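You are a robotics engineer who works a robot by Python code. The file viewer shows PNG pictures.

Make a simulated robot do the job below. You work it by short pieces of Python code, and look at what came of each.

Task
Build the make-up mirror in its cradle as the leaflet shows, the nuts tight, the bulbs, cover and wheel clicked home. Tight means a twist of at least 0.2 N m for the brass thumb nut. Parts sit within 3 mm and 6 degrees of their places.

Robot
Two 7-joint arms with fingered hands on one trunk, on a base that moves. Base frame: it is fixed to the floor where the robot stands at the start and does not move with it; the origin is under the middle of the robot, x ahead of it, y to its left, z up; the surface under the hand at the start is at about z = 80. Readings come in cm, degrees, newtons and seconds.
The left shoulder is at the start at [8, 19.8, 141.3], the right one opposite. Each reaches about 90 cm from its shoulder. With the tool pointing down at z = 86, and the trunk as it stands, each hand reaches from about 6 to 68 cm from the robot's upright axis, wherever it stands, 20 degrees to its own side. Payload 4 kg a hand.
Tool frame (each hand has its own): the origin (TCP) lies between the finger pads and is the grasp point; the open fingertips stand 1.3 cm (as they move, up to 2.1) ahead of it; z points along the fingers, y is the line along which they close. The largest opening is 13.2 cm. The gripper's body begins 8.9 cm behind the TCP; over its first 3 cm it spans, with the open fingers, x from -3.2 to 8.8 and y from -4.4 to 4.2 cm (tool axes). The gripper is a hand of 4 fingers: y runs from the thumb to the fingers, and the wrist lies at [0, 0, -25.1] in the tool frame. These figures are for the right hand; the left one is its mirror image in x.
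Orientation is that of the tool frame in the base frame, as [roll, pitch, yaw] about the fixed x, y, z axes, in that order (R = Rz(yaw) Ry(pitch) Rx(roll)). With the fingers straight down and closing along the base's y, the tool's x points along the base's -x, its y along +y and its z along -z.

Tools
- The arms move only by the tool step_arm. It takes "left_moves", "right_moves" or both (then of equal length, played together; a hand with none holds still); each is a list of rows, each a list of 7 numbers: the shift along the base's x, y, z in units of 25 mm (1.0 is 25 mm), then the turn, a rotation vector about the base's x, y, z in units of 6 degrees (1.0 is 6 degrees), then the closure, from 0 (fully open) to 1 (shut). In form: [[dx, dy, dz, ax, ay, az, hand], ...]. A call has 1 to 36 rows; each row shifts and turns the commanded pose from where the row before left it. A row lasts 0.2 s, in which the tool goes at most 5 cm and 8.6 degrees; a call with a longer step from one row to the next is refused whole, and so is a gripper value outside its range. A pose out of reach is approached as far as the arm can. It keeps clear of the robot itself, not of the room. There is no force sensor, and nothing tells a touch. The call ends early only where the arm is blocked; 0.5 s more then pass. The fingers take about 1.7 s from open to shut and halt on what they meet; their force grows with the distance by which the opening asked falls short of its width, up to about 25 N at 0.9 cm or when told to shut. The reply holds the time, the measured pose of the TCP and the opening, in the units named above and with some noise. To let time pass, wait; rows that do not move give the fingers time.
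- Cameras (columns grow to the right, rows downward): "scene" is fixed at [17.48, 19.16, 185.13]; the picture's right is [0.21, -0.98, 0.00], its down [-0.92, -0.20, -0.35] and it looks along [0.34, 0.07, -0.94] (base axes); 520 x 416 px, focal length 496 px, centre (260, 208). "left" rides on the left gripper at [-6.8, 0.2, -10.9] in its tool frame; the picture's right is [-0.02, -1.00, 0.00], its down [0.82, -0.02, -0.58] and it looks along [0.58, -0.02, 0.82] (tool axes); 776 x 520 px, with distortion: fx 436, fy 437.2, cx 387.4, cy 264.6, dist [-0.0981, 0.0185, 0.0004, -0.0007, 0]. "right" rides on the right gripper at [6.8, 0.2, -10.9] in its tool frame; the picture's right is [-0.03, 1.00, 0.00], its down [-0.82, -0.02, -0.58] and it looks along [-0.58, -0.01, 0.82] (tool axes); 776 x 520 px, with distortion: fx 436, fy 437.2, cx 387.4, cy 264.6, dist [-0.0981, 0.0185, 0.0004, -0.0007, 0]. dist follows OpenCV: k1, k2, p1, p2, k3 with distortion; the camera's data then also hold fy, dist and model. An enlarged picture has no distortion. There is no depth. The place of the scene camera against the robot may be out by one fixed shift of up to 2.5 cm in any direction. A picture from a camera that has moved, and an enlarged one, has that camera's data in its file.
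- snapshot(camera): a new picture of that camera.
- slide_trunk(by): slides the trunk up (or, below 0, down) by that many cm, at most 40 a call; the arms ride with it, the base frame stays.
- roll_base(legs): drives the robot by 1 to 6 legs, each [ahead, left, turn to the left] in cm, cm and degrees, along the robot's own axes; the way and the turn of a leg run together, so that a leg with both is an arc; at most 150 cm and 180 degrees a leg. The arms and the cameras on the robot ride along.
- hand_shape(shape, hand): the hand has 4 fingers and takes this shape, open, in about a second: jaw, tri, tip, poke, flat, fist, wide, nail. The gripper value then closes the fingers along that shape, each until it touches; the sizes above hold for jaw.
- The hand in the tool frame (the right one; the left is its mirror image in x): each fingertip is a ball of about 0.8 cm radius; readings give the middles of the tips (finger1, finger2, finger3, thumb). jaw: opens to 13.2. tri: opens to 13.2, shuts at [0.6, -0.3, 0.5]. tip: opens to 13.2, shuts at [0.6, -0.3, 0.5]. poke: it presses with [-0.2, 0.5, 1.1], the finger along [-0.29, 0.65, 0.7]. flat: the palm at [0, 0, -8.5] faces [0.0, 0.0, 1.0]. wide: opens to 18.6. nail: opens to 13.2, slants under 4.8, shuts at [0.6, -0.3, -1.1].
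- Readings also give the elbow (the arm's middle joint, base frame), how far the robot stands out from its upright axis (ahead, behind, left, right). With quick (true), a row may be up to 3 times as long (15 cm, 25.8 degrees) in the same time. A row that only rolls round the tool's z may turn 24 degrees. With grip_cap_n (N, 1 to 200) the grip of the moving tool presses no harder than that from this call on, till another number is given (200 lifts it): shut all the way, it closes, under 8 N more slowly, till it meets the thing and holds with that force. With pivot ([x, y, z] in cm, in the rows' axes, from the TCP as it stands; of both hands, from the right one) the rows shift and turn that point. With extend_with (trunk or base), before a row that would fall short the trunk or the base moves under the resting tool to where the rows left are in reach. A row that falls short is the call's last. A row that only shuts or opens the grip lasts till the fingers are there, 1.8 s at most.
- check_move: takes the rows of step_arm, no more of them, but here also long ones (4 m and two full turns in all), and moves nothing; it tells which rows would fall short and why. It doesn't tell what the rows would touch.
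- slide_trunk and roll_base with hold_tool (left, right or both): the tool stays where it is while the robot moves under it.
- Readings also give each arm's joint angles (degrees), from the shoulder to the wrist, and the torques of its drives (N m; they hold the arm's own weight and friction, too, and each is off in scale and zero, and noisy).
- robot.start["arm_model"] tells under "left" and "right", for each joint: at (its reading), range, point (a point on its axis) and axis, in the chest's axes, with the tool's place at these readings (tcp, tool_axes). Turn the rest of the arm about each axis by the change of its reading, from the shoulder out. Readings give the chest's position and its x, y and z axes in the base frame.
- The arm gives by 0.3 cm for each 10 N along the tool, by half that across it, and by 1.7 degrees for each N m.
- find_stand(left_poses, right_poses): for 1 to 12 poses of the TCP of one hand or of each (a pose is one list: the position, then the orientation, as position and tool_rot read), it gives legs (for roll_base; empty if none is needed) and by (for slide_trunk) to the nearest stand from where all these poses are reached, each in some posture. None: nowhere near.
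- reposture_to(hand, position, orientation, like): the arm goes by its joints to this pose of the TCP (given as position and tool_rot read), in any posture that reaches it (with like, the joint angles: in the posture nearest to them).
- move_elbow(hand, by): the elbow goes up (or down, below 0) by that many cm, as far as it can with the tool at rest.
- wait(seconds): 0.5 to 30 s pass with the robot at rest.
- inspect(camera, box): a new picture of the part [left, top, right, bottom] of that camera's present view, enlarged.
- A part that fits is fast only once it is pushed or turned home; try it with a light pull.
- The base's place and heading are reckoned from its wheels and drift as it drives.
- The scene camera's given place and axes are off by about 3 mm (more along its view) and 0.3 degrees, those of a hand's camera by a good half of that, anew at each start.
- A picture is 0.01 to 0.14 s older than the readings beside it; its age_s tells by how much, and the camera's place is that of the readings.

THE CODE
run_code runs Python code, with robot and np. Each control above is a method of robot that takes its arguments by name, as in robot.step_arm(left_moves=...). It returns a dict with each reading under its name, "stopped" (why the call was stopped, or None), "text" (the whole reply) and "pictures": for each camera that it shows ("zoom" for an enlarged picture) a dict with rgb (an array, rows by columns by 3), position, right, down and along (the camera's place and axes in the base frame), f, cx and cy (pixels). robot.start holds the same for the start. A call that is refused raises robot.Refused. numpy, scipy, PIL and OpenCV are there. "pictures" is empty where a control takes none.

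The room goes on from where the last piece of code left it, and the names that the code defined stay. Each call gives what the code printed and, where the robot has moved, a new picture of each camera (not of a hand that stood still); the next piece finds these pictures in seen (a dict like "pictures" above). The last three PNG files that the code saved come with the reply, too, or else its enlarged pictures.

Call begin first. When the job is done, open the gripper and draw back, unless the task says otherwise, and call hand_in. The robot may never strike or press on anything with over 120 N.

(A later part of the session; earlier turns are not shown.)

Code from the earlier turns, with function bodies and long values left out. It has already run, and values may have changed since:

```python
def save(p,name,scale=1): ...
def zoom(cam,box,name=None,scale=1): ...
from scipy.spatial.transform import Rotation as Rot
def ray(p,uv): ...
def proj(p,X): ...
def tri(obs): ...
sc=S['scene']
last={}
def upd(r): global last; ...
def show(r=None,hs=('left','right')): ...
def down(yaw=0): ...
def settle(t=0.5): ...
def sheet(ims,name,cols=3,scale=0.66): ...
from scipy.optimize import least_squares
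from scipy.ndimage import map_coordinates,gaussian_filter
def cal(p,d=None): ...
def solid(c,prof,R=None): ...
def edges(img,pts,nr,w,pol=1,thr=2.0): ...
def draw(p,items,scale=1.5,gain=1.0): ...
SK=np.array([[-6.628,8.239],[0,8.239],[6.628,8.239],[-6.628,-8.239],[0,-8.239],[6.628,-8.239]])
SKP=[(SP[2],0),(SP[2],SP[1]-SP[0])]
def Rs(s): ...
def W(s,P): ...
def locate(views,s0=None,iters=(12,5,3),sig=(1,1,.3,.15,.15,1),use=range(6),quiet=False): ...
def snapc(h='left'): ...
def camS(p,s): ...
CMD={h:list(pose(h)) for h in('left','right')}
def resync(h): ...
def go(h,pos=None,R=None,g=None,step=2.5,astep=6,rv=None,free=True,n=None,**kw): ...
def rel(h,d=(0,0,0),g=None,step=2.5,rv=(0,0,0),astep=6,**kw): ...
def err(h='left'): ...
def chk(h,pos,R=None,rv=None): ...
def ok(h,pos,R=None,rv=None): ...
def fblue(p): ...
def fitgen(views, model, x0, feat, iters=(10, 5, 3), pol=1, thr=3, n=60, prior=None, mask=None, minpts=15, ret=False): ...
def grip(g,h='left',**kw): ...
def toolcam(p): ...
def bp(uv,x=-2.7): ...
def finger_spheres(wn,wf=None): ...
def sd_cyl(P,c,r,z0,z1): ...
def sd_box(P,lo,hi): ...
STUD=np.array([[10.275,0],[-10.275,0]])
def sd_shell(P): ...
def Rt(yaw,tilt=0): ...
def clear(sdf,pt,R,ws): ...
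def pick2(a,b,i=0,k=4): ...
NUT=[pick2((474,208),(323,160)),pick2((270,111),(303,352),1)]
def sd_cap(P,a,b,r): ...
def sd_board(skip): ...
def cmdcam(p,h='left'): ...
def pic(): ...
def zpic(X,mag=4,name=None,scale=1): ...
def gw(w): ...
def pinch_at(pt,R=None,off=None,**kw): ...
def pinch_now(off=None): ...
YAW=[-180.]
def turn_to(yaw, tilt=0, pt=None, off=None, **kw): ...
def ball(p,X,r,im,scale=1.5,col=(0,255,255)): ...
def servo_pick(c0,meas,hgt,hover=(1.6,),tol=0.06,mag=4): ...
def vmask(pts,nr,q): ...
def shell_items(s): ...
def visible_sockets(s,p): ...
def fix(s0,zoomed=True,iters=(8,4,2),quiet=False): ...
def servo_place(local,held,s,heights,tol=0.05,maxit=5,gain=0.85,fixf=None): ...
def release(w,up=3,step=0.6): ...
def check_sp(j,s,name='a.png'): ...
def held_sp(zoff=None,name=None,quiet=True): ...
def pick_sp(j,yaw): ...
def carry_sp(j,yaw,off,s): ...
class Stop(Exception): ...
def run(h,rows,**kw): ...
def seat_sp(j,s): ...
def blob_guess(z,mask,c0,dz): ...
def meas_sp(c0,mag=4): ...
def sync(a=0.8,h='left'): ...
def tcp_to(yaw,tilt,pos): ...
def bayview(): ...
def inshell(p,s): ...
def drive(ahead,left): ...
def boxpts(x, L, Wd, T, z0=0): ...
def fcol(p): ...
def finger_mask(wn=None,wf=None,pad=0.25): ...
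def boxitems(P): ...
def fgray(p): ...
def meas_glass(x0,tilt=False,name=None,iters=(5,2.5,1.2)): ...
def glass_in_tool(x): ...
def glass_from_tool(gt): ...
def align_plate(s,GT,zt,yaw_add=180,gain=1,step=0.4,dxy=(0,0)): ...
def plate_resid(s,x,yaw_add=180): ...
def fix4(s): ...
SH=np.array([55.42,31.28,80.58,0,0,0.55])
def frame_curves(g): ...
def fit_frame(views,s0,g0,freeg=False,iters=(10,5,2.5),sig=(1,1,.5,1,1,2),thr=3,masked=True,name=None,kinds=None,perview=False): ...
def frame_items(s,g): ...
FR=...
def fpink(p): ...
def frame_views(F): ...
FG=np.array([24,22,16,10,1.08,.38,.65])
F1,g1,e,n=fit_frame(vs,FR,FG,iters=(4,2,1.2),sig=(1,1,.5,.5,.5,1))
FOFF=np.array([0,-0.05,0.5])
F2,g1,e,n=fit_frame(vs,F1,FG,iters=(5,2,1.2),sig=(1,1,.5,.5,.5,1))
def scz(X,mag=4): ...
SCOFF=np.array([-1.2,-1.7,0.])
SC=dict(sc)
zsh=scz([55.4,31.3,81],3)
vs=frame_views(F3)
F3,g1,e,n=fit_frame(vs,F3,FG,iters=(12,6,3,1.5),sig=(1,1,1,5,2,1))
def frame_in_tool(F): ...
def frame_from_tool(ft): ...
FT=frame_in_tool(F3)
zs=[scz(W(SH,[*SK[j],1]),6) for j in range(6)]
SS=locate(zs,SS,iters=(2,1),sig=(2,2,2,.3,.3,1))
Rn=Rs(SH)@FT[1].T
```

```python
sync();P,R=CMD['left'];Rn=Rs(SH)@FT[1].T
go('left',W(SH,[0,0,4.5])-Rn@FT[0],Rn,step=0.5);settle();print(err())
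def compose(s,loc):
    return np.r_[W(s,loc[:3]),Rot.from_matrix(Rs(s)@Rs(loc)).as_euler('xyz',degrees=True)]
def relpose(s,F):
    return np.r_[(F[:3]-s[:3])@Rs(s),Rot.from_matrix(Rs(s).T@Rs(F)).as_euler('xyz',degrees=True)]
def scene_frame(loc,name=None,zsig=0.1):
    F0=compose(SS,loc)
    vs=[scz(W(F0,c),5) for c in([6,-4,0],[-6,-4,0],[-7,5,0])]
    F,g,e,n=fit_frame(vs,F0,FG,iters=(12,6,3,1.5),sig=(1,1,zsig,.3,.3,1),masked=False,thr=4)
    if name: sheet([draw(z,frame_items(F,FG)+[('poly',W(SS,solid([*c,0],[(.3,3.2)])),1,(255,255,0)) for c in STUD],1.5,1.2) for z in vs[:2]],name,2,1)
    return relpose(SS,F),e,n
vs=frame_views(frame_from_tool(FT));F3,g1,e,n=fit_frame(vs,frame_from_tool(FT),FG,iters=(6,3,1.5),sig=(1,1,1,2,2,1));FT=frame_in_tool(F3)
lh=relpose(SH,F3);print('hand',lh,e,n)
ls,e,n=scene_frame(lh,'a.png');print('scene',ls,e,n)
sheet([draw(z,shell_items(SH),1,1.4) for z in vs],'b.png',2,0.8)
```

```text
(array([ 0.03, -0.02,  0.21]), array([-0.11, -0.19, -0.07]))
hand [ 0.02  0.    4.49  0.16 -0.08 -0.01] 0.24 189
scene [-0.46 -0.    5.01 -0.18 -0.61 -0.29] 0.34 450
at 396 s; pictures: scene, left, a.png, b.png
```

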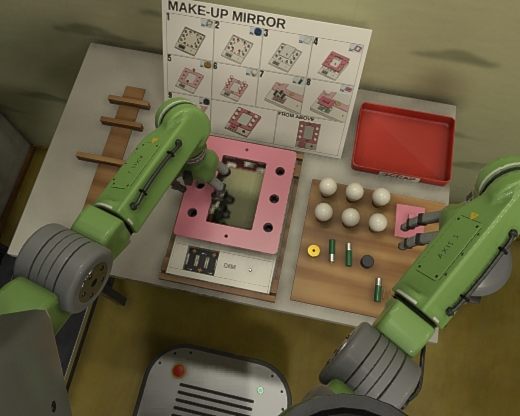

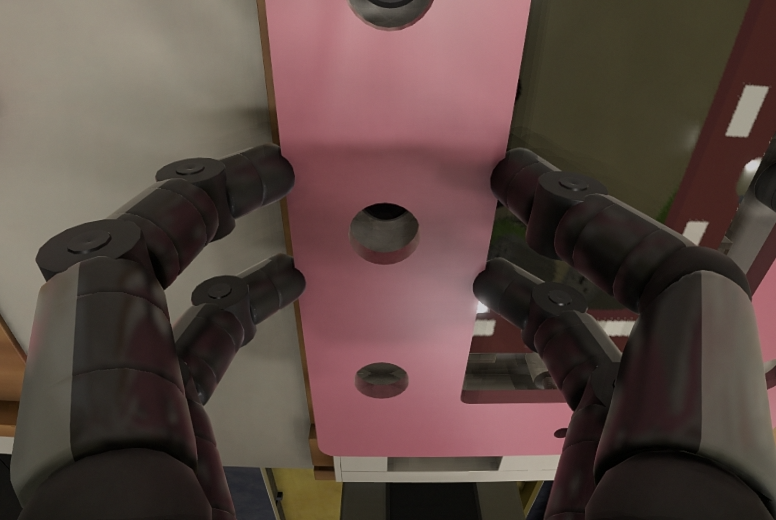

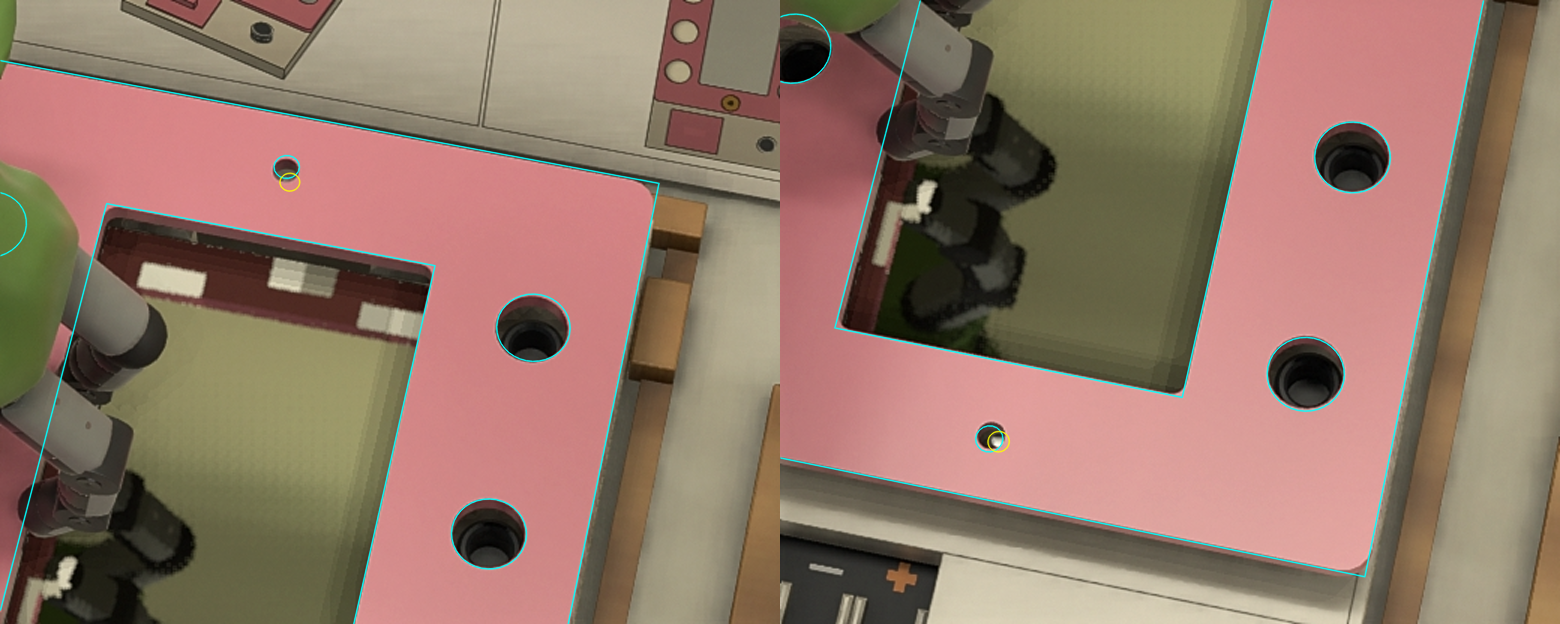

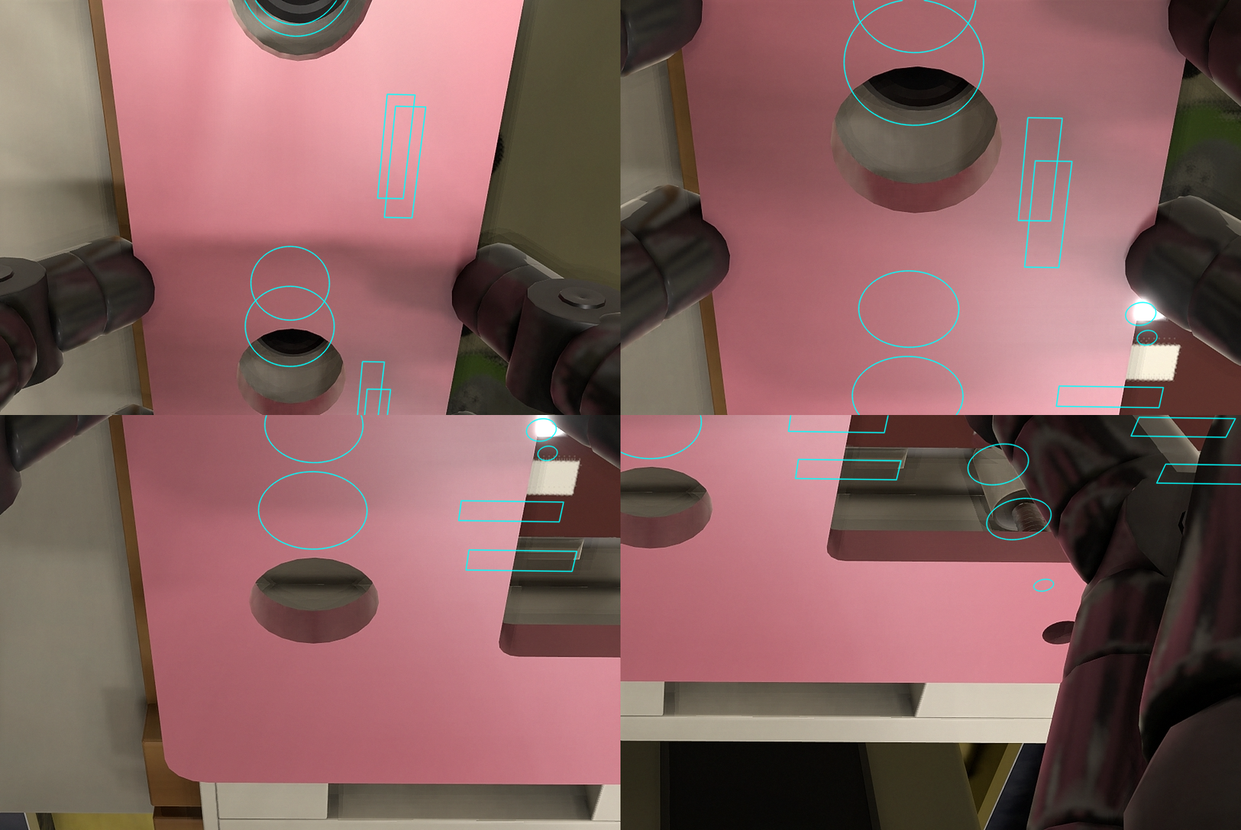

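```python
def through_frame(F,q,pts,margin=0.08):
    D=np.array([ray(q,u)[1] for u in pts])@Rs(F);c=(q['position']-F[:3])@Rs(F);okk=np.ones(len(pts),bool)
    for zz in(0,-FG[6]):
        X=c+D*((zz-c[2])/D[:,2])[:,None]
        o=(np.abs(X[:,0])<FG[2]/2-margin)&(np.abs(X[:,1])<FG[3]/2-margin)
        o|=(np.abs(X[:,0])>FG[0]/2+margin)|(np.abs(X[:,1])>FG[1]/2+margin)
        for cc in SK: o|=np.linalg.norm(X[:,:2]-cc,axis=1)<FG[4]-margin
        okk&=o
    return okk
def locate_under(F,s0,vs,iters=(14,7,3,1.5)):
    fm=finger_mask()
    x,e,n=fitgen(vs,lambda x:[W(x,solid([*SK[j],0],SKP)) for j in(0,1,2)],s0,fgray,iters=iters,n=160,mask=lambda pts,nr,q: through_frame(F,q,pts)&fm(pts,nr,q),ret=True,thr=6,prior=[1,1,.5,.15,.15,.3],minpts=8)
    return x,e,n
def under_views(F): return [zpic(W(F,c),m) for c,m in [([6.3,8.24,0],5),([0,8.24,0],4),([-6.63,8.24,0],5)]]
uv=under_views(F3)
s,e,n=locate_under(F3,SH+[.3,0,0,0,0,0],uv);print(s,e,n,relpose(s,F3))
sheet([draw(z,shell_items(s),1,1.4) for z in uv[:2]],'a.png',2,0.8)
print(scene_frame(relpose(s,F3),zsig=0.01))
```

```text
[55.61 31.2  80.32 -0.   -0.    0.66] 0.39 58 [-0.16  0.08  4.75  0.16 -0.07 -0.12]
(array([-0.37,  0.02,  4.76, -0.35, -1.01, -0.36]), 0.32, 396)
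at 396 s; pictures: a.png
```

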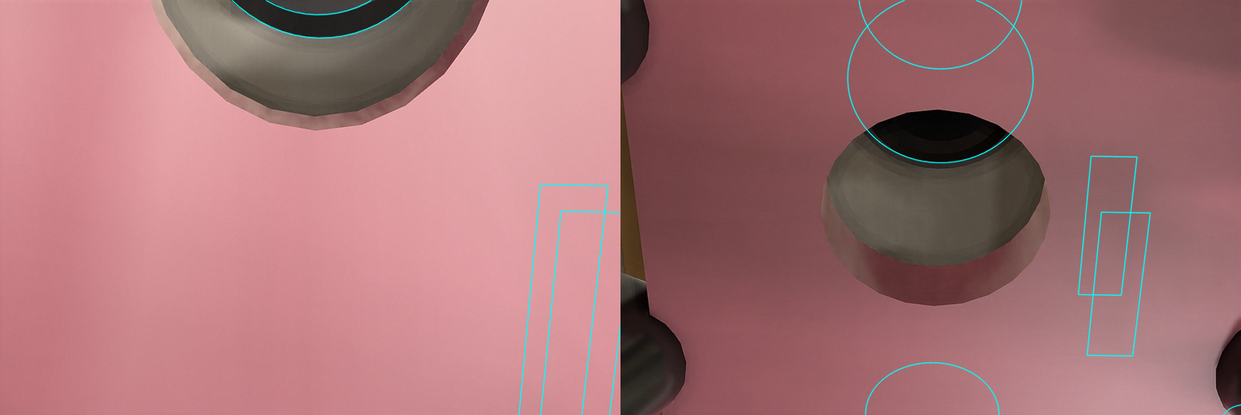

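```python
def fred(p): return np.log(gaussian_filter(p['rgb'][...,0].astype(float),0.7)+10)*60
def fit_rims(views,F0,js,sig=(1,1,1,3,3,2),iters=(8,4,2,1),feat=fred,pol=1,thr=3,rad=None,mask=None):
    HC=np.vstack([SK,STUD]);rad=rad or [1.08]*6+[.38]*2
    x,e,n=fitgen(views,lambda x:[W(x[:6],solid([*HC[j],0],[(rad[j]+x[6],0)])) for j in js],np.r_[F0,0],feat,iters=iters,n=60,pol=pol,ret=True,thr=thr,prior=list(sig)+[.05],minpts=12,mask=mask)
    return x,e,n
F0=compose(SS,np.array([-0.37,0.02,4.76,0,-.5,-.2]))
sv=[scz(W(F0,c),6) for c in([7,-4,0],[-6,-5,0],[-7,5,0])]
x,e,n=fit_rims(sv,F0,[0,3,4,5,6,7],iters=(3,1.5,1));print(relpose(SS,x[:6]),x[6],e,n)
sheet([draw(z,frame_items(x[:6],FG),1,1.2) for z in sv],'a.png',3,1)
hv=uv+[zpic(W(F3,[-10.27,0,0]),6)]
x,e,n=fit_rims(hv,F3,[0,1,2,7],iters=(3,1.5,1),thr=1.5,mask=finger_mask());print(relpose(s,x[:6]),x[6],e,n)
sheet([draw(z,frame_items(x[:6],FG),1,1.2) for z in hv],'b.png',2,0.8)
```

```text
[-0.26  0.05  4.51  0.19  0.19 -0.09] -0.01377651607178044 0.32 439
[-0.25  0.04  4.66  0.26 -0.09 -0.1 ] -0.003946284399244155 0.2 116
at 396 s; pictures: a.png, b.png
```

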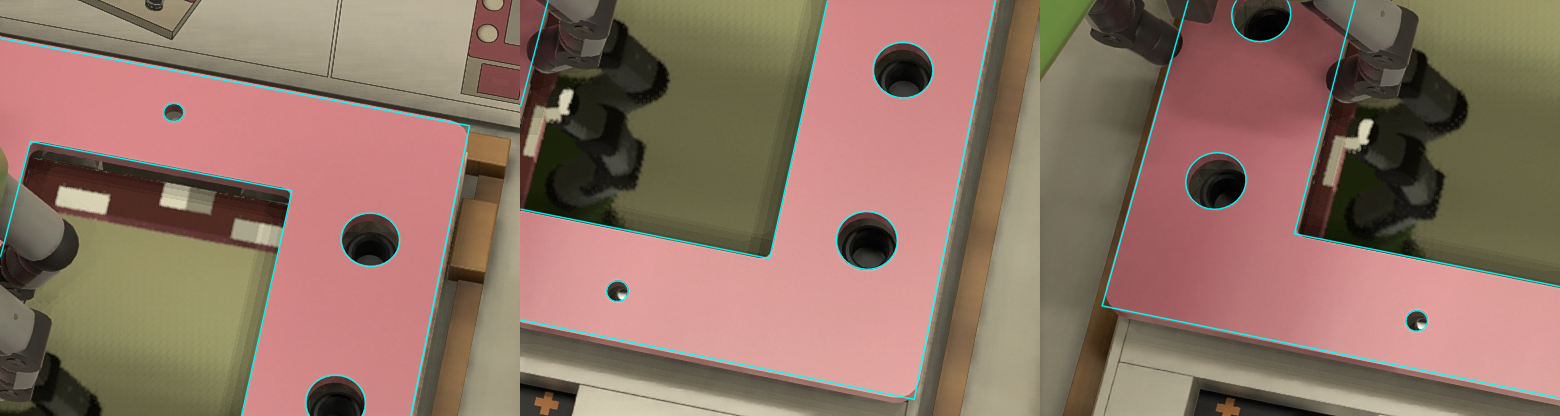

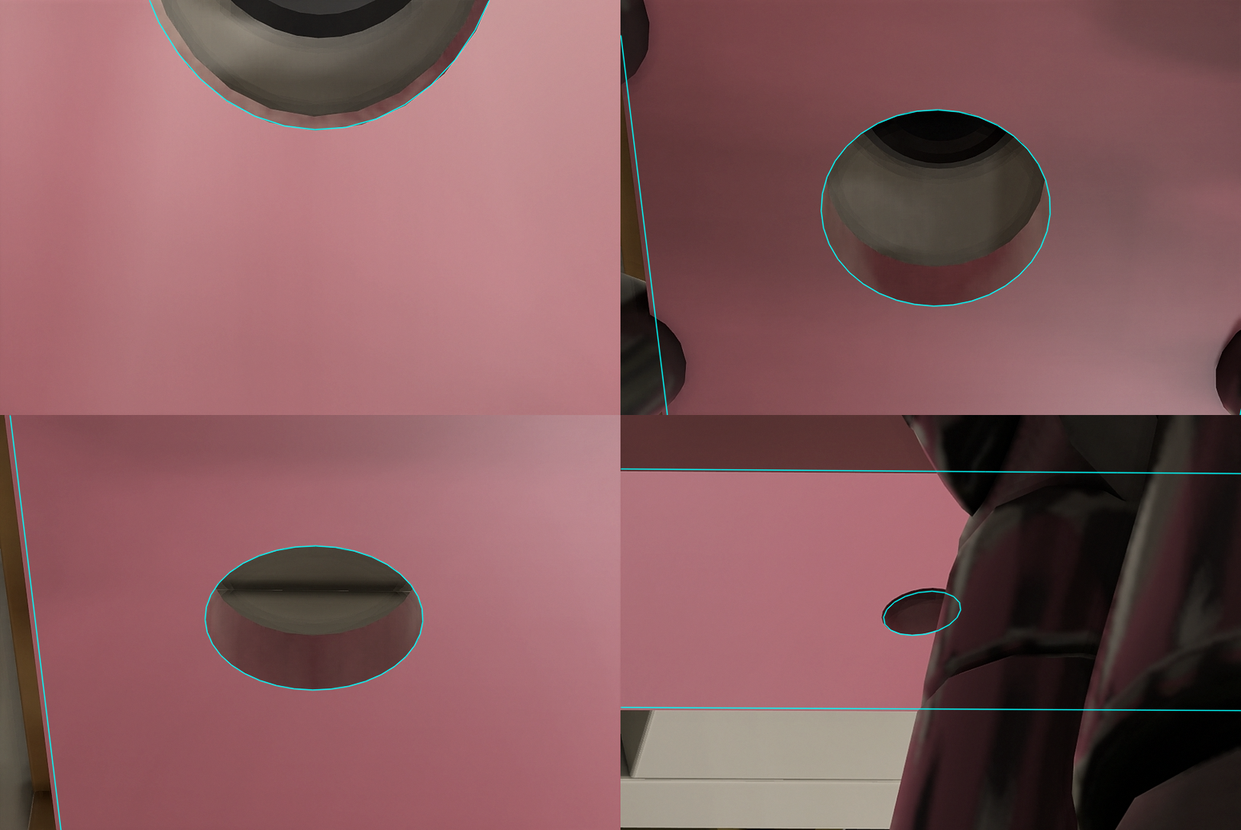

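```python
FT=frame_in_tool(x[:6]);LOC=np.array([-0.25,0.045,4.55,0.2,0,-0.1])
def both(loc,s,name=None):
    F0=compose(SS,loc)
    sv=[scz(W(F0,c),6) for c in([7,-4,0],[-6,-5,0],[-7,5,0])]
    x,e,n=fit_rims(sv,F0,[0,3,4,5,6,7],iters=(3,1.5,1));ls=relpose(SS,x[:6]);print('scene',ls,e,n)
    if name: sheet(sv,name,3,1)
    F=frame_from_tool(FT);uv=under_views(F)
    x,e,n=fit_rims(uv,F,[0,1,2],iters=(3,1.5,1),thr=1.5,mask=finger_mask(),sig=(1,1,1,.3,1,1));F=x[:6]
    s,e2,n2=locate_under(F,s,uv);lh=relpose(s,F);print('hand ',lh,e,n,e2,n2)
    return ls,lh,s
for it in range(4):
    d=np.array([-LOC[0],-LOC[1],4.2-LOC[2]])*(1 if it==0 else 0.8);rel('left',d@Rs(SH).T,step=0.2);settle()
    ls,lh,s=both(np.r_[LOC[:3]+d,LOC[3:]],s,'a.png');LOC=(ls+lh)/2
    if np.abs(LOC[:2]).max()<0.05: break
```

```text
scene [-0.13  0.02  4.01  0.31  0.14 -0.08] 0.31 451
hand  [-0.06 -0.04  4.15  0.27 -0.04  0.32] 0.26 138 0.43 79
scene [-0.08 -0.05  4.15  0.18  0.13 -0.11] 0.32 451
hand  [ 0.01 -0.12  4.25  0.29  0.    0.38] 0.26 136 0.46 81
scene [-0.11  0.06  4.11  0.18  0.17 -0.11] 0.31 436
hand  [-0.03 -0.    4.21  0.28  0.04  0.35] 0.26 138 0.48 82
scene [ 0.08  0.02  4.18  0.16  0.18 -0.12] 0.3 430
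hand  [-0.09  0.04  3.85  0.28  0.29  0.48] 0.26 137 1.07 63
at 400 s; pictures: scene, left, a.png
```

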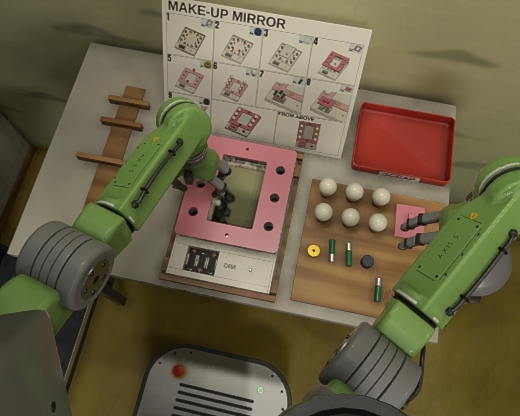

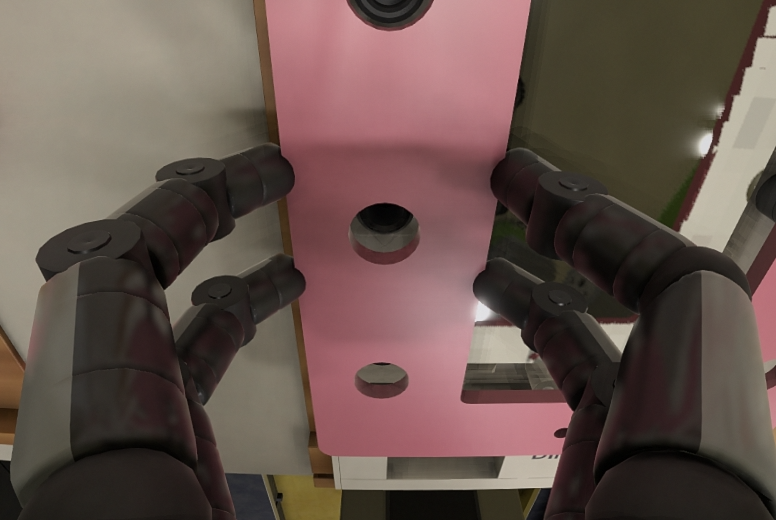

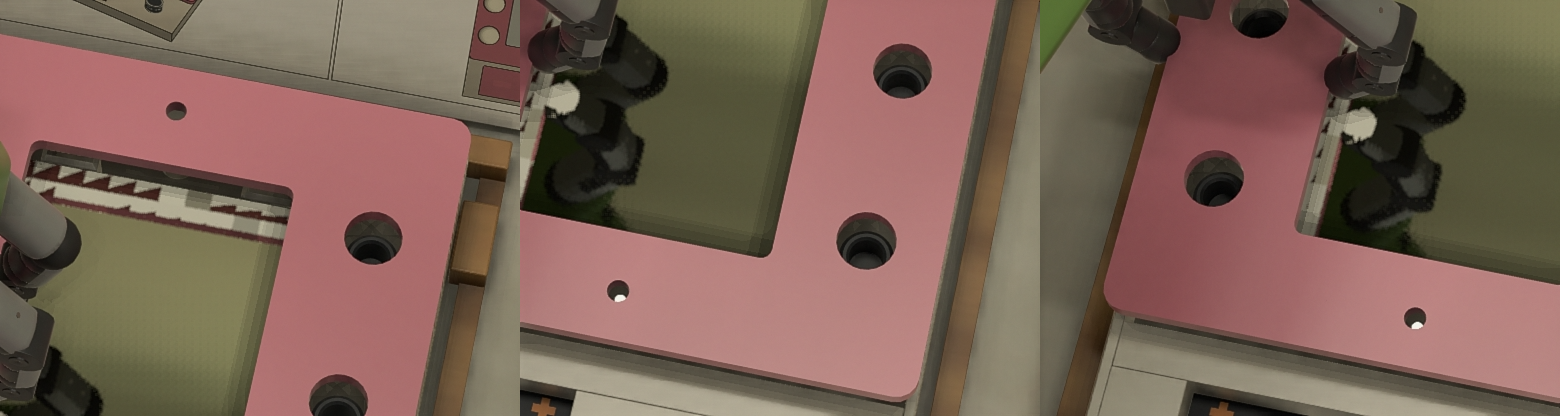

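```python
def scene_only(loc,name='a.png'):
    F0=compose(SS,loc)
    sv=[scz(W(F0,c),6) for c in([7,-4,0],[-6,-5,0],[-7,5,0])]
    x,e,n=fit_rims(sv,F0,[0,3,4,5,6,7],iters=(3,1.5,1));ls=relpose(SS,x[:6]);print('scene',ls,e,n)
    if name: sheet(sv,name,3,1)
    return ls
rel('left',[-0.05,0,-0.3],step=0.15);settle();LOC=scene_only(np.array([.03,.02,3.9,.2,.1,-.1]))
if abs(LOC[0])<0.13 and abs(LOC[1])<0.13:
    rel('left',[-0.3*LOC[0],-0.3*LOC[1],-0.5],step=0.15);settle();LOC=scene_only(LOC-[0,0,.5,0,0,0])
print(err(),last['left_fingertips'])
```

```text
scene [-0.09  0.03  3.82  0.31  0.21 -0.33] 0.34 455
scene [-0.02  0.05  3.44  0.51  0.27 -0.34] 0.3 460
(array([-0.07,  0.12,  0.19]), array([-0.11, -0.19, -0.07])) [[-1.82, 3.47, 0.52], [1.81, 3.49, 0.46], [1.8, -3.59, 0.51], [-1.86, -3.54, 0.49]]
at 403 s; pictures: scene, left, a.png
```

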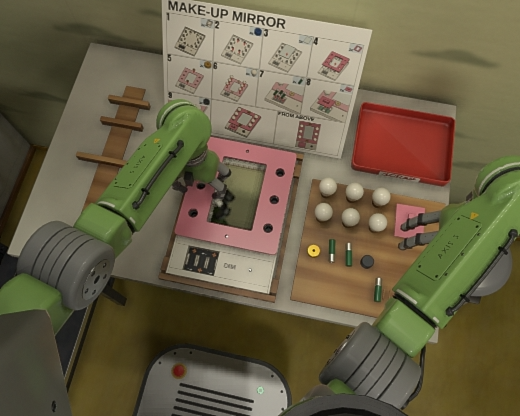

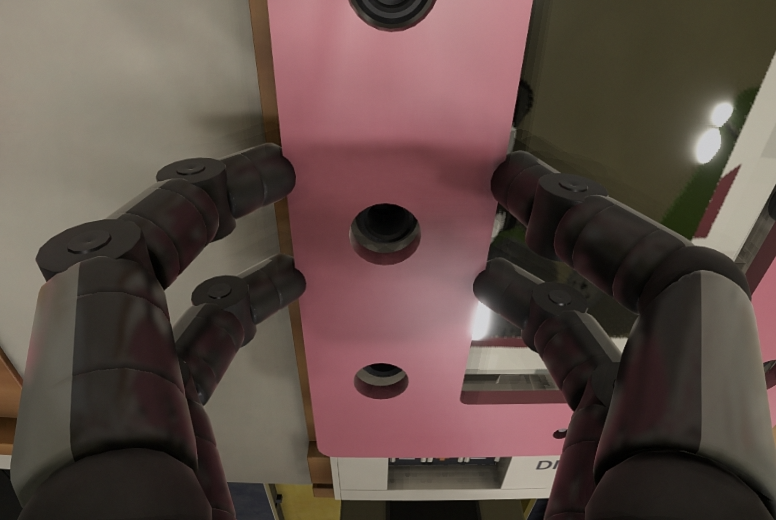

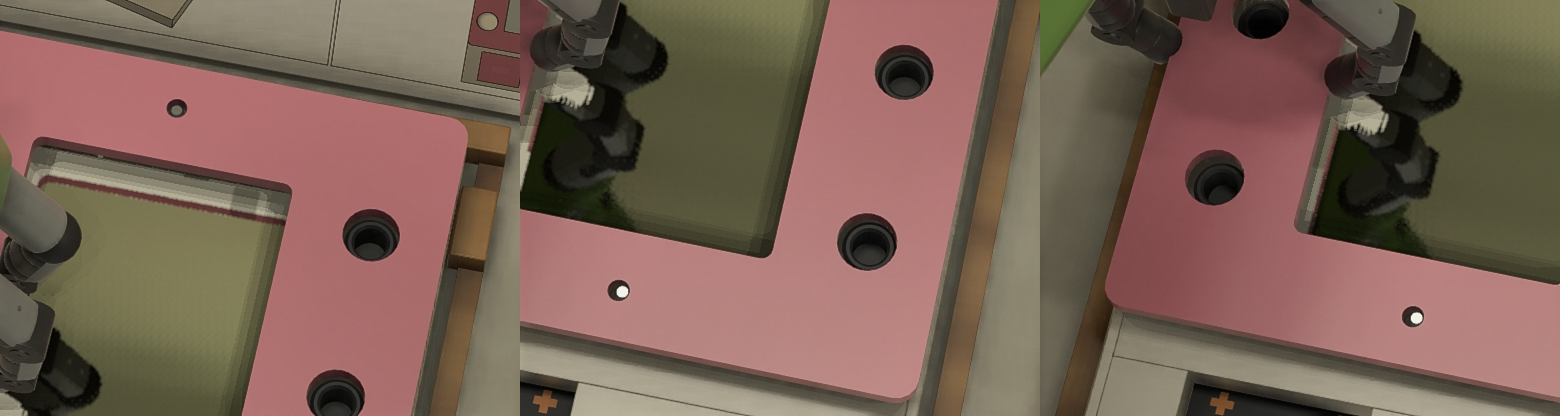

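```python
rel('left',[-0.04,-0.04,-0.4],rv=(-0.2,0,0.3),step=0.15);settle();LOC=scene_only(LOC-[0,0,.4,0,0,0])
rel('left',[-0.5*LOC[0],-0.5*LOC[1],2.68-LOC[2]],step=0.12);settle();LOC=scene_only(np.r_[LOC[:2],2.68,LOC[3:]])
print(err(),last['left_fingertips'])
```

```text
scene [ 0.02 -0.03  2.99  0.26  0.22  0.04] 0.38 455
scene [ 0.01 -0.08  2.63  0.22  0.23  0.05] 0.3 429
(array([-0.09, -0.03, -0.01]), array([-0.21, -0.19,  0.13])) [[-1.82, 3.47, 0.52], [1.81, 3.49, 0.46], [1.8, -3.59, 0.51], [-1.86, -3.54, 0.49]]
at 406 s; pictures: scene, left, a.png
```

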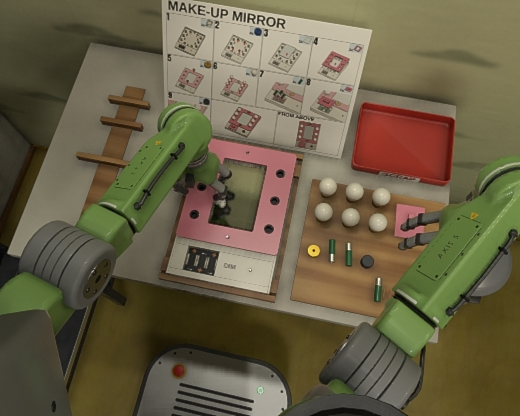

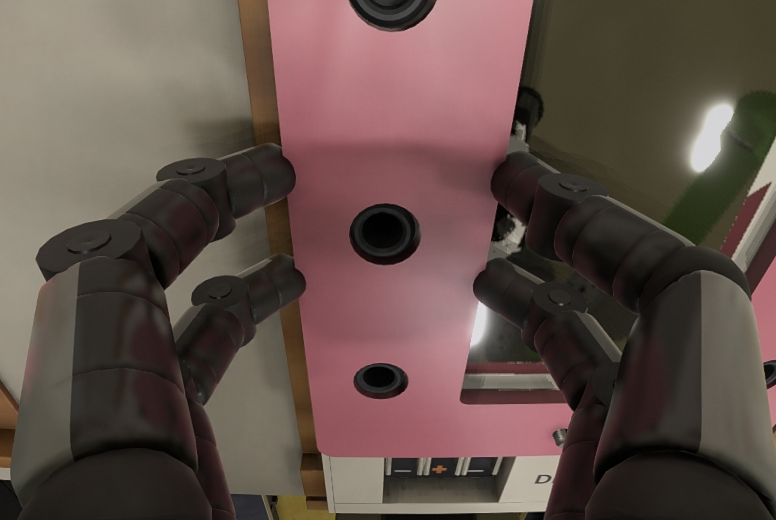

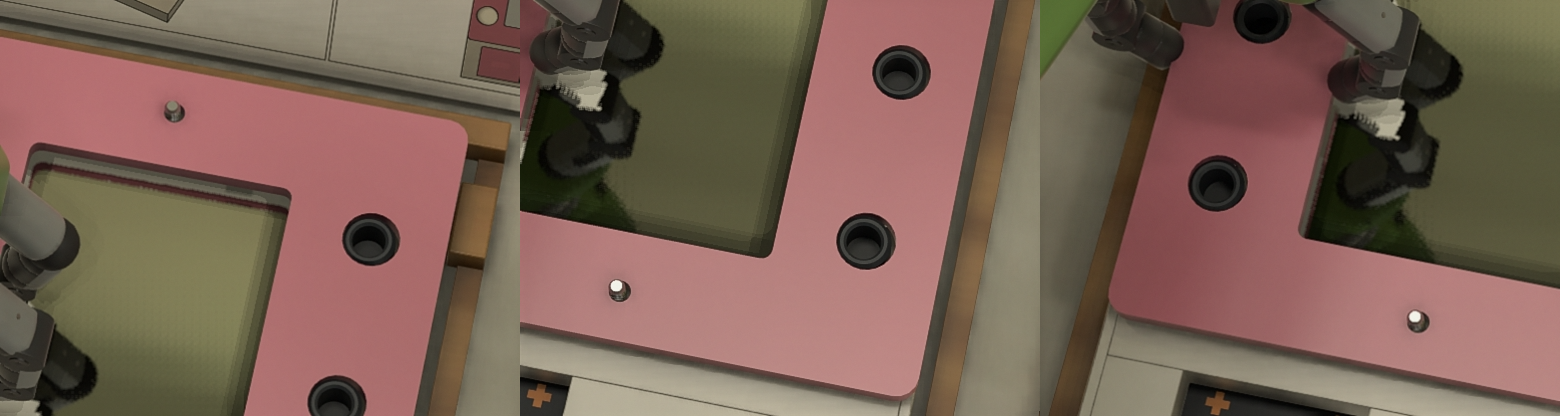

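```python
rel('left',[0,0.04,-0.05])
run('left',[[0,0,0,0,0,0,gw(w)] for w in(5.0,5.3,5.6,5.9,6.2,6.5,6.9)]);settle()
rel('left',[0,0,4],step=0.6);settle()
go('left',[50,46,95]);settle()
LOC=scene_only(np.array([0,0,2.25,0,0,0.]))
```

```text
scene [ 0.03 -0.04  2.34 -0.18  0.4   0.11] 0.3 435
at 414 s; pictures: scene, left, a.png
```

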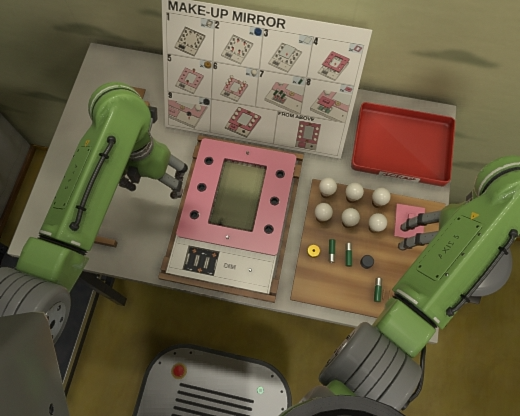

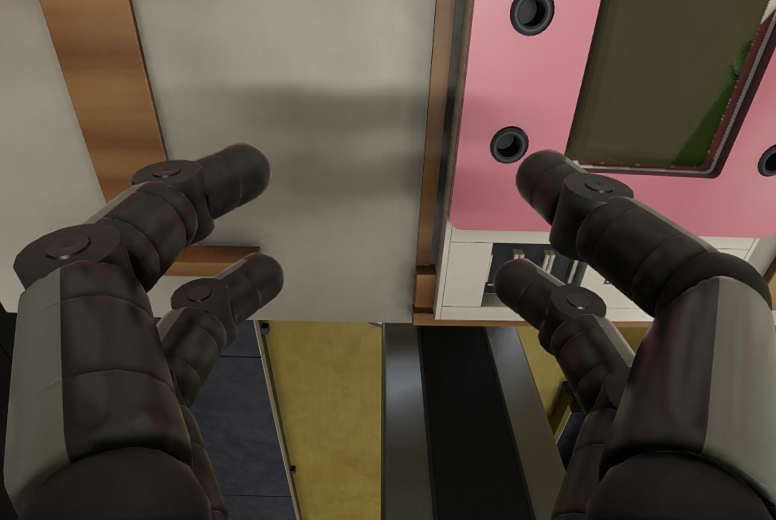

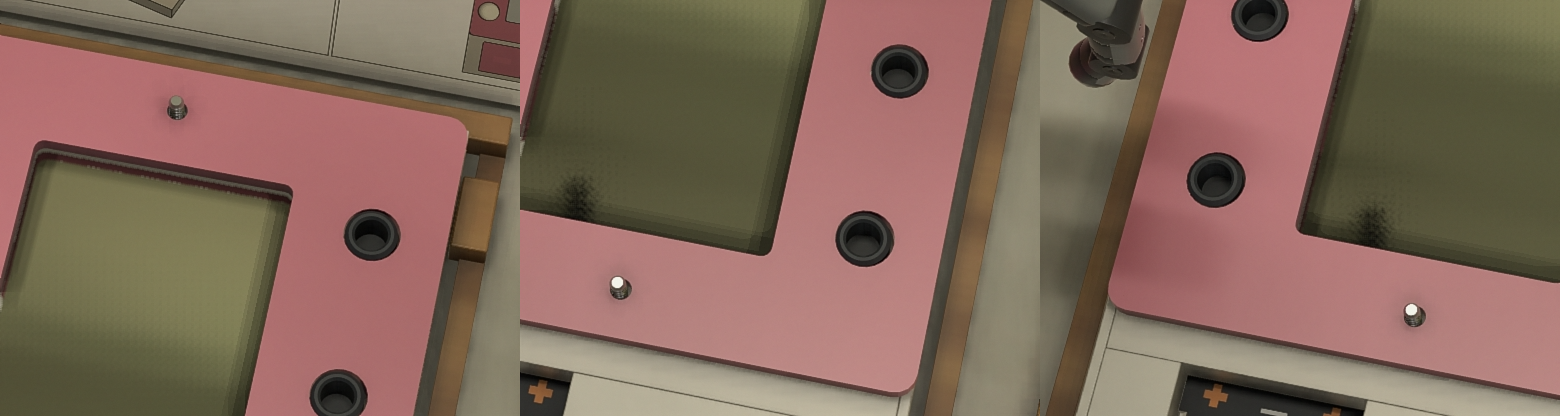

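```python
grip(0);go('left',[52,48,96])
go('right',[50,-14,98],down(0))
drive(1,-19);show()
r=upd(robot.slide_trunk(by=-2));settle();resync('left');resync('right');print(last['chest position'])
VS=[]
YAW[0]=0
for yaw,pos in [(0,[58,31.3,95]),(-90,[55,27,93]),(-180,[51,31.3,93])]:
    tcp_to(yaw,0,pos);settle();sync();p=pic()
    x,e,n=fit_rims([p],SH+[0,0,2.25,0,0,0],range(6),iters=(14,7,3,1.5),mask=finger_mask(),sig=(1,1,.5,.3,.3,1));print(x,e,n)
    VS.append((x[:6],[p]+[zpic(W(x[:6],c),3) for c in([-8.5,3.5,0],[-8.5,-3.5,0],[8.5,3.5,0],[8.5,-3.5,0])]));show(hs=['left'])
sheet([VS[0][1][1],VS[1][1][1],VS[1][1][3],VS[2][1][3]],'a.png',2,1)
```

```text
None [3.74, 11.7, -0.1] [4.13, 11.77, 139.93]
left [52.94, 28.95, 96.03] [-179.4, 0.1, -179.0] w 13.14 q [-3.0, -23.1, 87.6, 33.6, 42.1, -121.1, 135.8]
right [50.83, -33.26, 98.27] [179.8, -0.1, 179.9] w 13.2 q [32.9, -4.9, 75.9, 30.2, 135.4, 126.4, 12.3]
t 420.4 stopped None
[4.25, 11.67, 138.01]
[55.63 31.49 82.96 -0.09  0.09  0.78 -0.03] 0.09 355
left [58.09, 31.39, 94.82] [179.8, 0.2, 179.9] w 13.14 q [0.0, -7.0, 79.1, 26.5, 41.8, -121.7, 132.0]
t 423.5 stopped None
[55.66 31.58 82.94 -0.1   0.07  0.88 -0.03] 0.11 352
left [54.93, 27.02, 93.24] [-180.0, -0.1, 89.8] w 13.14 q [-5.8, -13.7, 73.9, 42.3, 45.8, -128.2, 51.6]
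t 427.6 stopped None
[55.69 31.58 82.91  0.08  0.1   0.66 -0.03] 0.09 360
left [51.06, 31.45, 92.99] [179.9, 0.0, 0.3] w 13.14 q [0.2, -20.7, 67.2, 62.3, 53.6, -139.3, -36.3]
t 430.8 stopped None
at 431 s; pictures: scene, right, left, a.png
```

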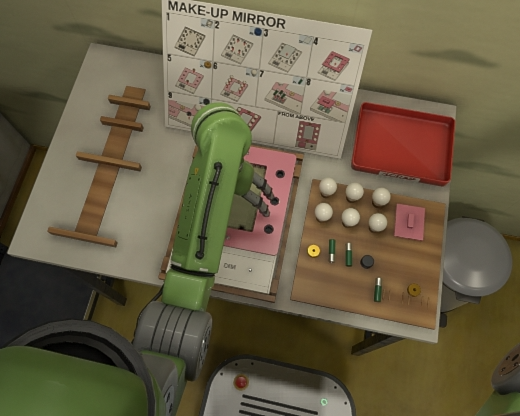

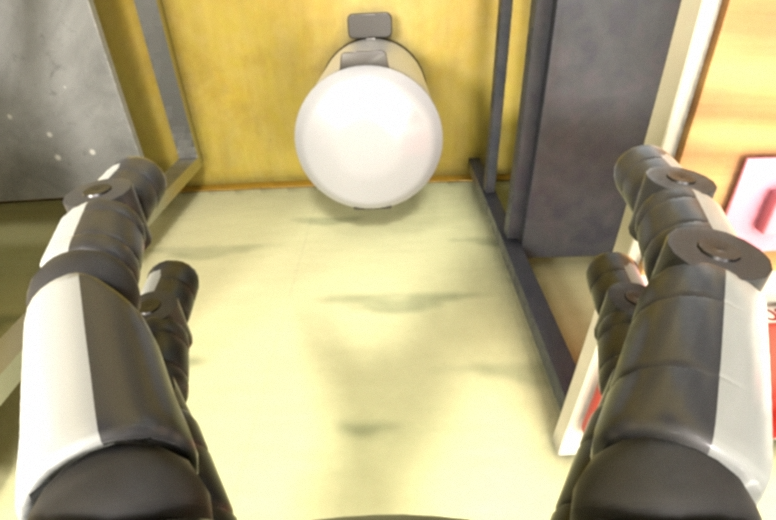

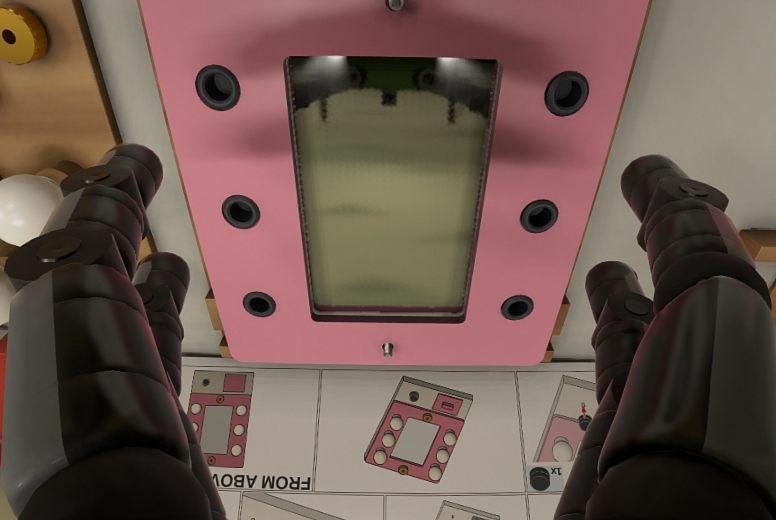

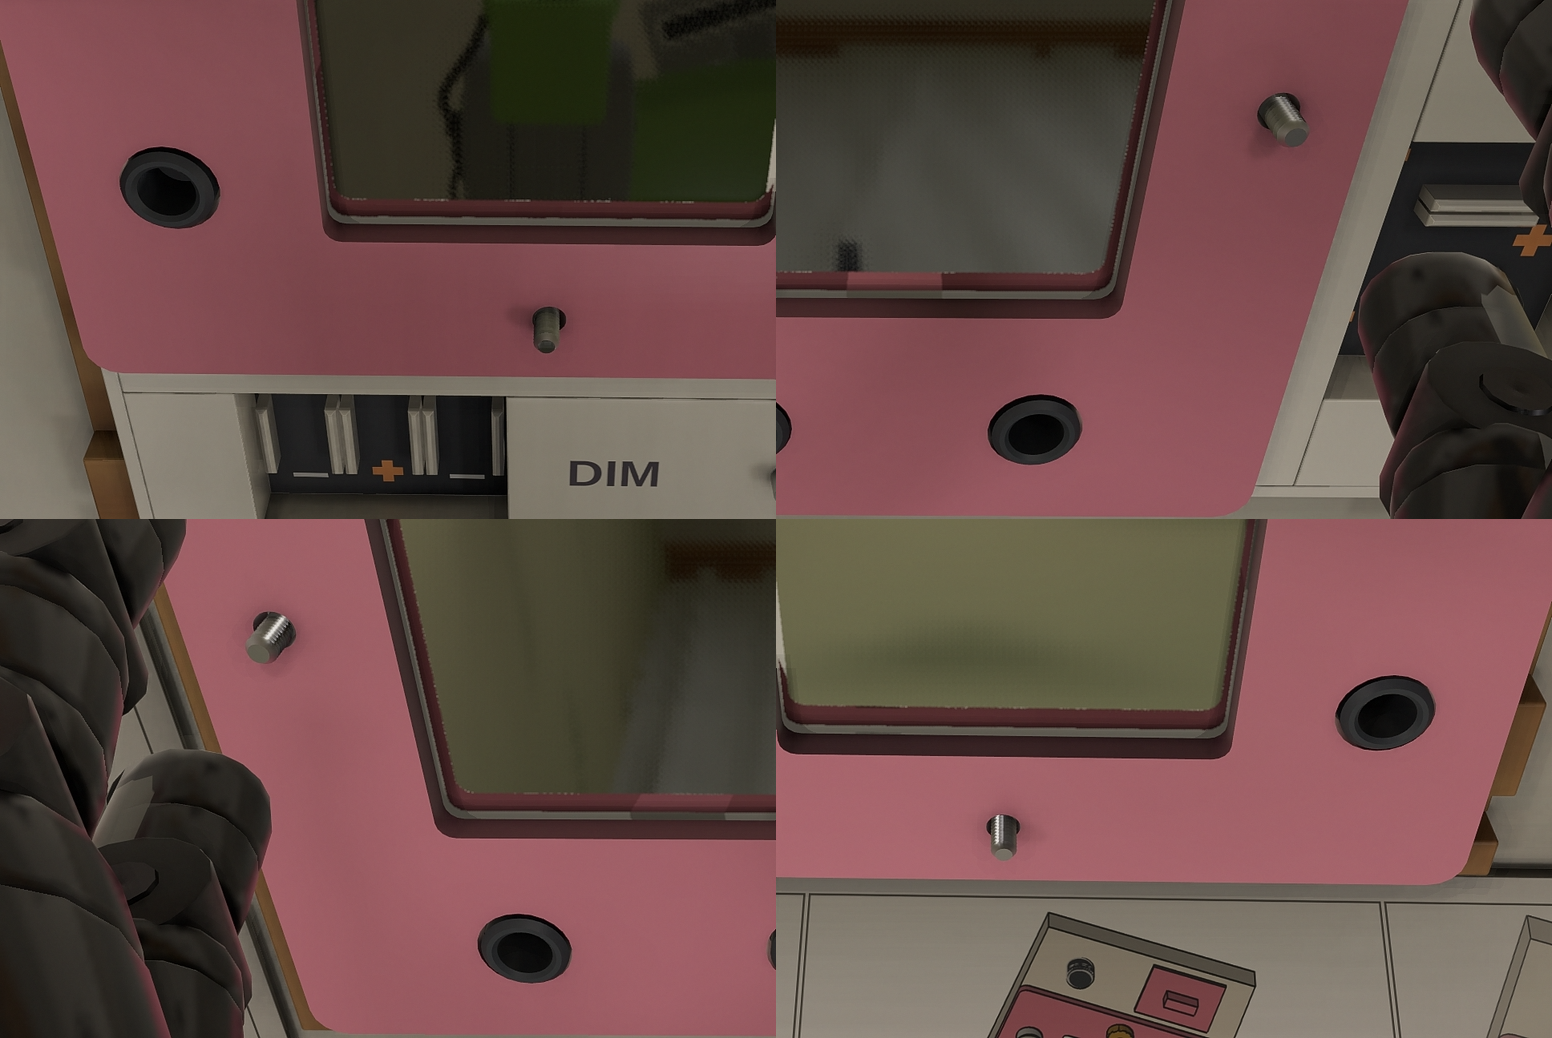

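```python
VSS=[[inshell(p,F) for p in vs] for F,vs in VS]
st_n=tri([(VSS[0][1],(546,345)),(VSS[1][1],(520,137))]);st_f=tri([(VSS[1][3],(260,135)),(VSS[2][3],(228,335))]);print(st_n,st_f)
def top_curves(g):
    # g: far, near, left, right outer ; far, near, left, right window ; hole r
    P=[];N=[];K=[]
    def line(a,b,n,k,m):
        for t in np.linspace(0,1,m): P.append(np.array(a)+(np.array(b)-np.array(a))*t);N.append(n);K.append(k)
    line((g[0],-9.7),(g[0],9.7),(1,0),10,70);line((g[1],-9.7),(g[1],9.7),(-1,0),11,70);line((-10.7,g[2]),(10.7,g[2]),(0,1),12,70);line((-10.7,g[3]),(10.7,g[3]),(0,-1),13,70)
    line((g[4],-4.3),(g[4],4.3),(-1,0),14,50);line((g[5],-4.3),(g[5],4.3),(1,0),15,50);line((-7.3,g[6]),(7.3,g[6]),(0,-1),16,70);line((-7.3,g[7]),(7.3,g[7]),(0,1),17,70)
    for j,c in enumerate(SK):
        for t in np.linspace(0,2*np.pi,48,endpoint=False): P.append(c+g[8]*np.array([np.cos(t),np.sin(t)]));N.append((-np.cos(t),-np.sin(t)));K.append(j)
    return np.c_[np.array(P),np.zeros(len(P))],np.c_[np.array(N,float),np.zeros(len(P))],np.array(K)
def curve_fit(views,s0,curves,g0,feats,freeg=False,iters=(8,4,2,1),sig=(1,1,.5,.25,.25,.5),masks=(),thr=3,fixs=False,sel=None,ret=False):
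    views=[cal(p) for p in views];cache={};s0=np.array(s0,float);x=np.r_[s0,g0]
    for w in iters:
        s=x[:6];P,N,K=curves(x[6:]);obs=[]
        for k,q in enumerate(views):
            X=W(s,P);vis=((X-q['position'])@q['along']>0.55*np.linalg.norm(X-q['position'],axis=1))
            if sel is not None: vis&=sel(P,N,K,(q['position']-s[:3])@Rs(s))
            idx=np.where(vis)[0]
            if len(idx)<2: continue
            uv=proj(q,X[idx]);H,Wd=q['rgb'].shape[:2];m=(uv[:,0]>0)&(uv[:,0]<Wd)&(uv[:,1]>0)&(uv[:,1]<H);idx,uv=idx[m],uv[m]
            if len(idx)<2: continue
            t=proj(q,W(s,P[idx]+0.01*np.cross(N[idx],[0,0,1.])))-uv;t/=np.linalg.norm(t,axis=1)[:,None];nr=np.stack([t[:,1],-t[:,0]],1)
            nr*=np.sign(np.sum(nr*(proj(q,W(s,P[idx]+0.01*N[idx]))-uv),1))[:,None]
            for mk in masks:
                if len(idx): m=mk(uv,nr,q);idx,uv,nr=idx[m],uv[m],nr[m]
            for fi,(ks,f,pol) in enumerate(feats):
                m=np.isin(K[idx],ks)
                if m.sum()<2: continue
                if (k,fi) not in cache: cache[k,fi]=f(q)
                E,okk,mm=edges(cache[k,fi],uv[m],nr[m],w*max(1,q['f']/700),pol,thr/max(1,q['f']/1400))
                if len(E)>1: obs.append((k,idx[m][okk],nr[m][okk],E))
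        def raw(xx):
            Pp=curves(xx[6:])[0] if freeg else P
            return [np.sum((np.atleast_2d(proj(views[k],W(xx[:6],Pp[idx])))-E)*nr,1) for k,idx,nr,E in obs]
        def res(xx):
            out=[]
            for o,e in zip(obs,raw(xx)):
                f=max(0.4,w/6)*max(1,views[o[0]]['f']/1200);out.append(np.sign(e)*np.sqrt(np.log1p((e/f)**2))*0.6)
            return np.concatenate(out+[(xx[:6]-s0)/np.array(sig)*(1e4 if fixs else 1),(xx[6:]-g0)*(1 if freeg else 1e4)])
        o=least_squares(res,x,x_scale=0.1,max_nfev=15);x=o.x
    e=np.concatenate(raw(x));ks=sorted(set(np.concatenate([K[o_[1]] for o_ in obs]).tolist()))
    return x[:6],x[6:],round(float(np.median(np.abs(e))),2),len(e),ks
TFEAT=[(list(range(6))+[14,15,16,17],fred,-1),([10,11,12,13],fpink,-1)]
def selF(P,N,K,c): return ~((K>=10)&(K<=13)&(np.sum(N*(c-P),1)>0))
TG=np.array([12,-12,11,-11,8,-8,5,-5,1.06]);gs=[]
for F,vs in VS:
    s1,g1,e,n,ks=curve_fit(vs,F,top_curves,TG,TFEAT,freeg=True,masks=[finger_mask()],sel=selF,iters=(3,2,1));print(s1,np.round(g1,3).tolist(),e,n,ks);gs.append(g1)
save(np.zeros((8,8,3),np.uint8),'a.png')
```

```text
(array([-10.3 ,   0.05,   0.89]), [array([-0.5,  0.9]), array([-0.9, -0.9])]) (array([10.15,  0.04,  0.94]), [array([-0.6,  0.7]), array([-0.4, -0.7])])
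[55.63 31.48 82.97 -0.14  0.19  0.81] [12.0, -12.023, 11.06, -11.058, 8.028, -8.021, 5.017, -5.018, 1.069] 0.12 1062 [0, 1, 2, 3, 4, 5, 11, 12, 13, 14, 15, 16, 17]
[55.65 31.58 82.95 -0.01  0.05  0.92] [12.051, -12.05, 11.031, -11.0, 8.019, -8.035, 5.016, -5.007, 1.059] 0.13 976 [0, 1, 2, 3, 4, 5, 10, 11, 12, 14, 15, 16, 17]
[55.7  31.6  82.92  0.15  0.04  0.71] [12.057, -12.0, 11.063, -11.083, 8.021, -8.024, 5.018, -5.018, 1.069] 0.11 1064 [0, 1, 2, 3, 4, 5, 10, 12, 13, 14, 15, 16, 17]
at 431 s; pictures: a.png
```

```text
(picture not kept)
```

```python
TG=np.array([12.055,-12.04,11.06,-11.06,8.02,-8.025,5.017,-5.017,1.068]);FW_=np.mean([F for F,vs in VS],0);FW_[3:5]=0
STIP=np.array([[10.15,0.045,0.92],[-10.30,0.045,0.92]])
BO=np.array([0.25,0.27,0])
grip(gw(3.7))
c=np.r_[NUT[0][:2],80.9]+BO
turn_to(-180,0,c+[-1,0,9]);settle();sync();za=zpic(c+[0,0,.5],5)
turn_to(-90,0,c+[0,0,4]);settle();sync();zb=zpic(c+[0,0,.5],3.5)
def fyel(p):
    a=gaussian_filter(p['rgb'].astype(float),(0.7,0.7,0));return np.log((a[...,2]+6)/(a[...,1]+a[...,0]+12))*60
x,e,n=fitgen([za,zb],lambda x:[solid(x[:3],[(x[3],0.03),(x[3],x[4]-.03)])],np.r_[c,1.35,1.0],fyel,iters=(14,7,3,2),ret=True,prior=[1,1,.05,1,1]);print(x,e,n)
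sheet([draw(z,[('circ',x[:3],x[3]),('circ',x[:3]+[0,0,x[4]],x[3])],1,1.2) for z in(za,zb)],'a.png',2,1)
```

```text
[46.76 12.92 80.94  1.27  1.17] 0.84 107
at 439 s; pictures: scene, left, a.png
```

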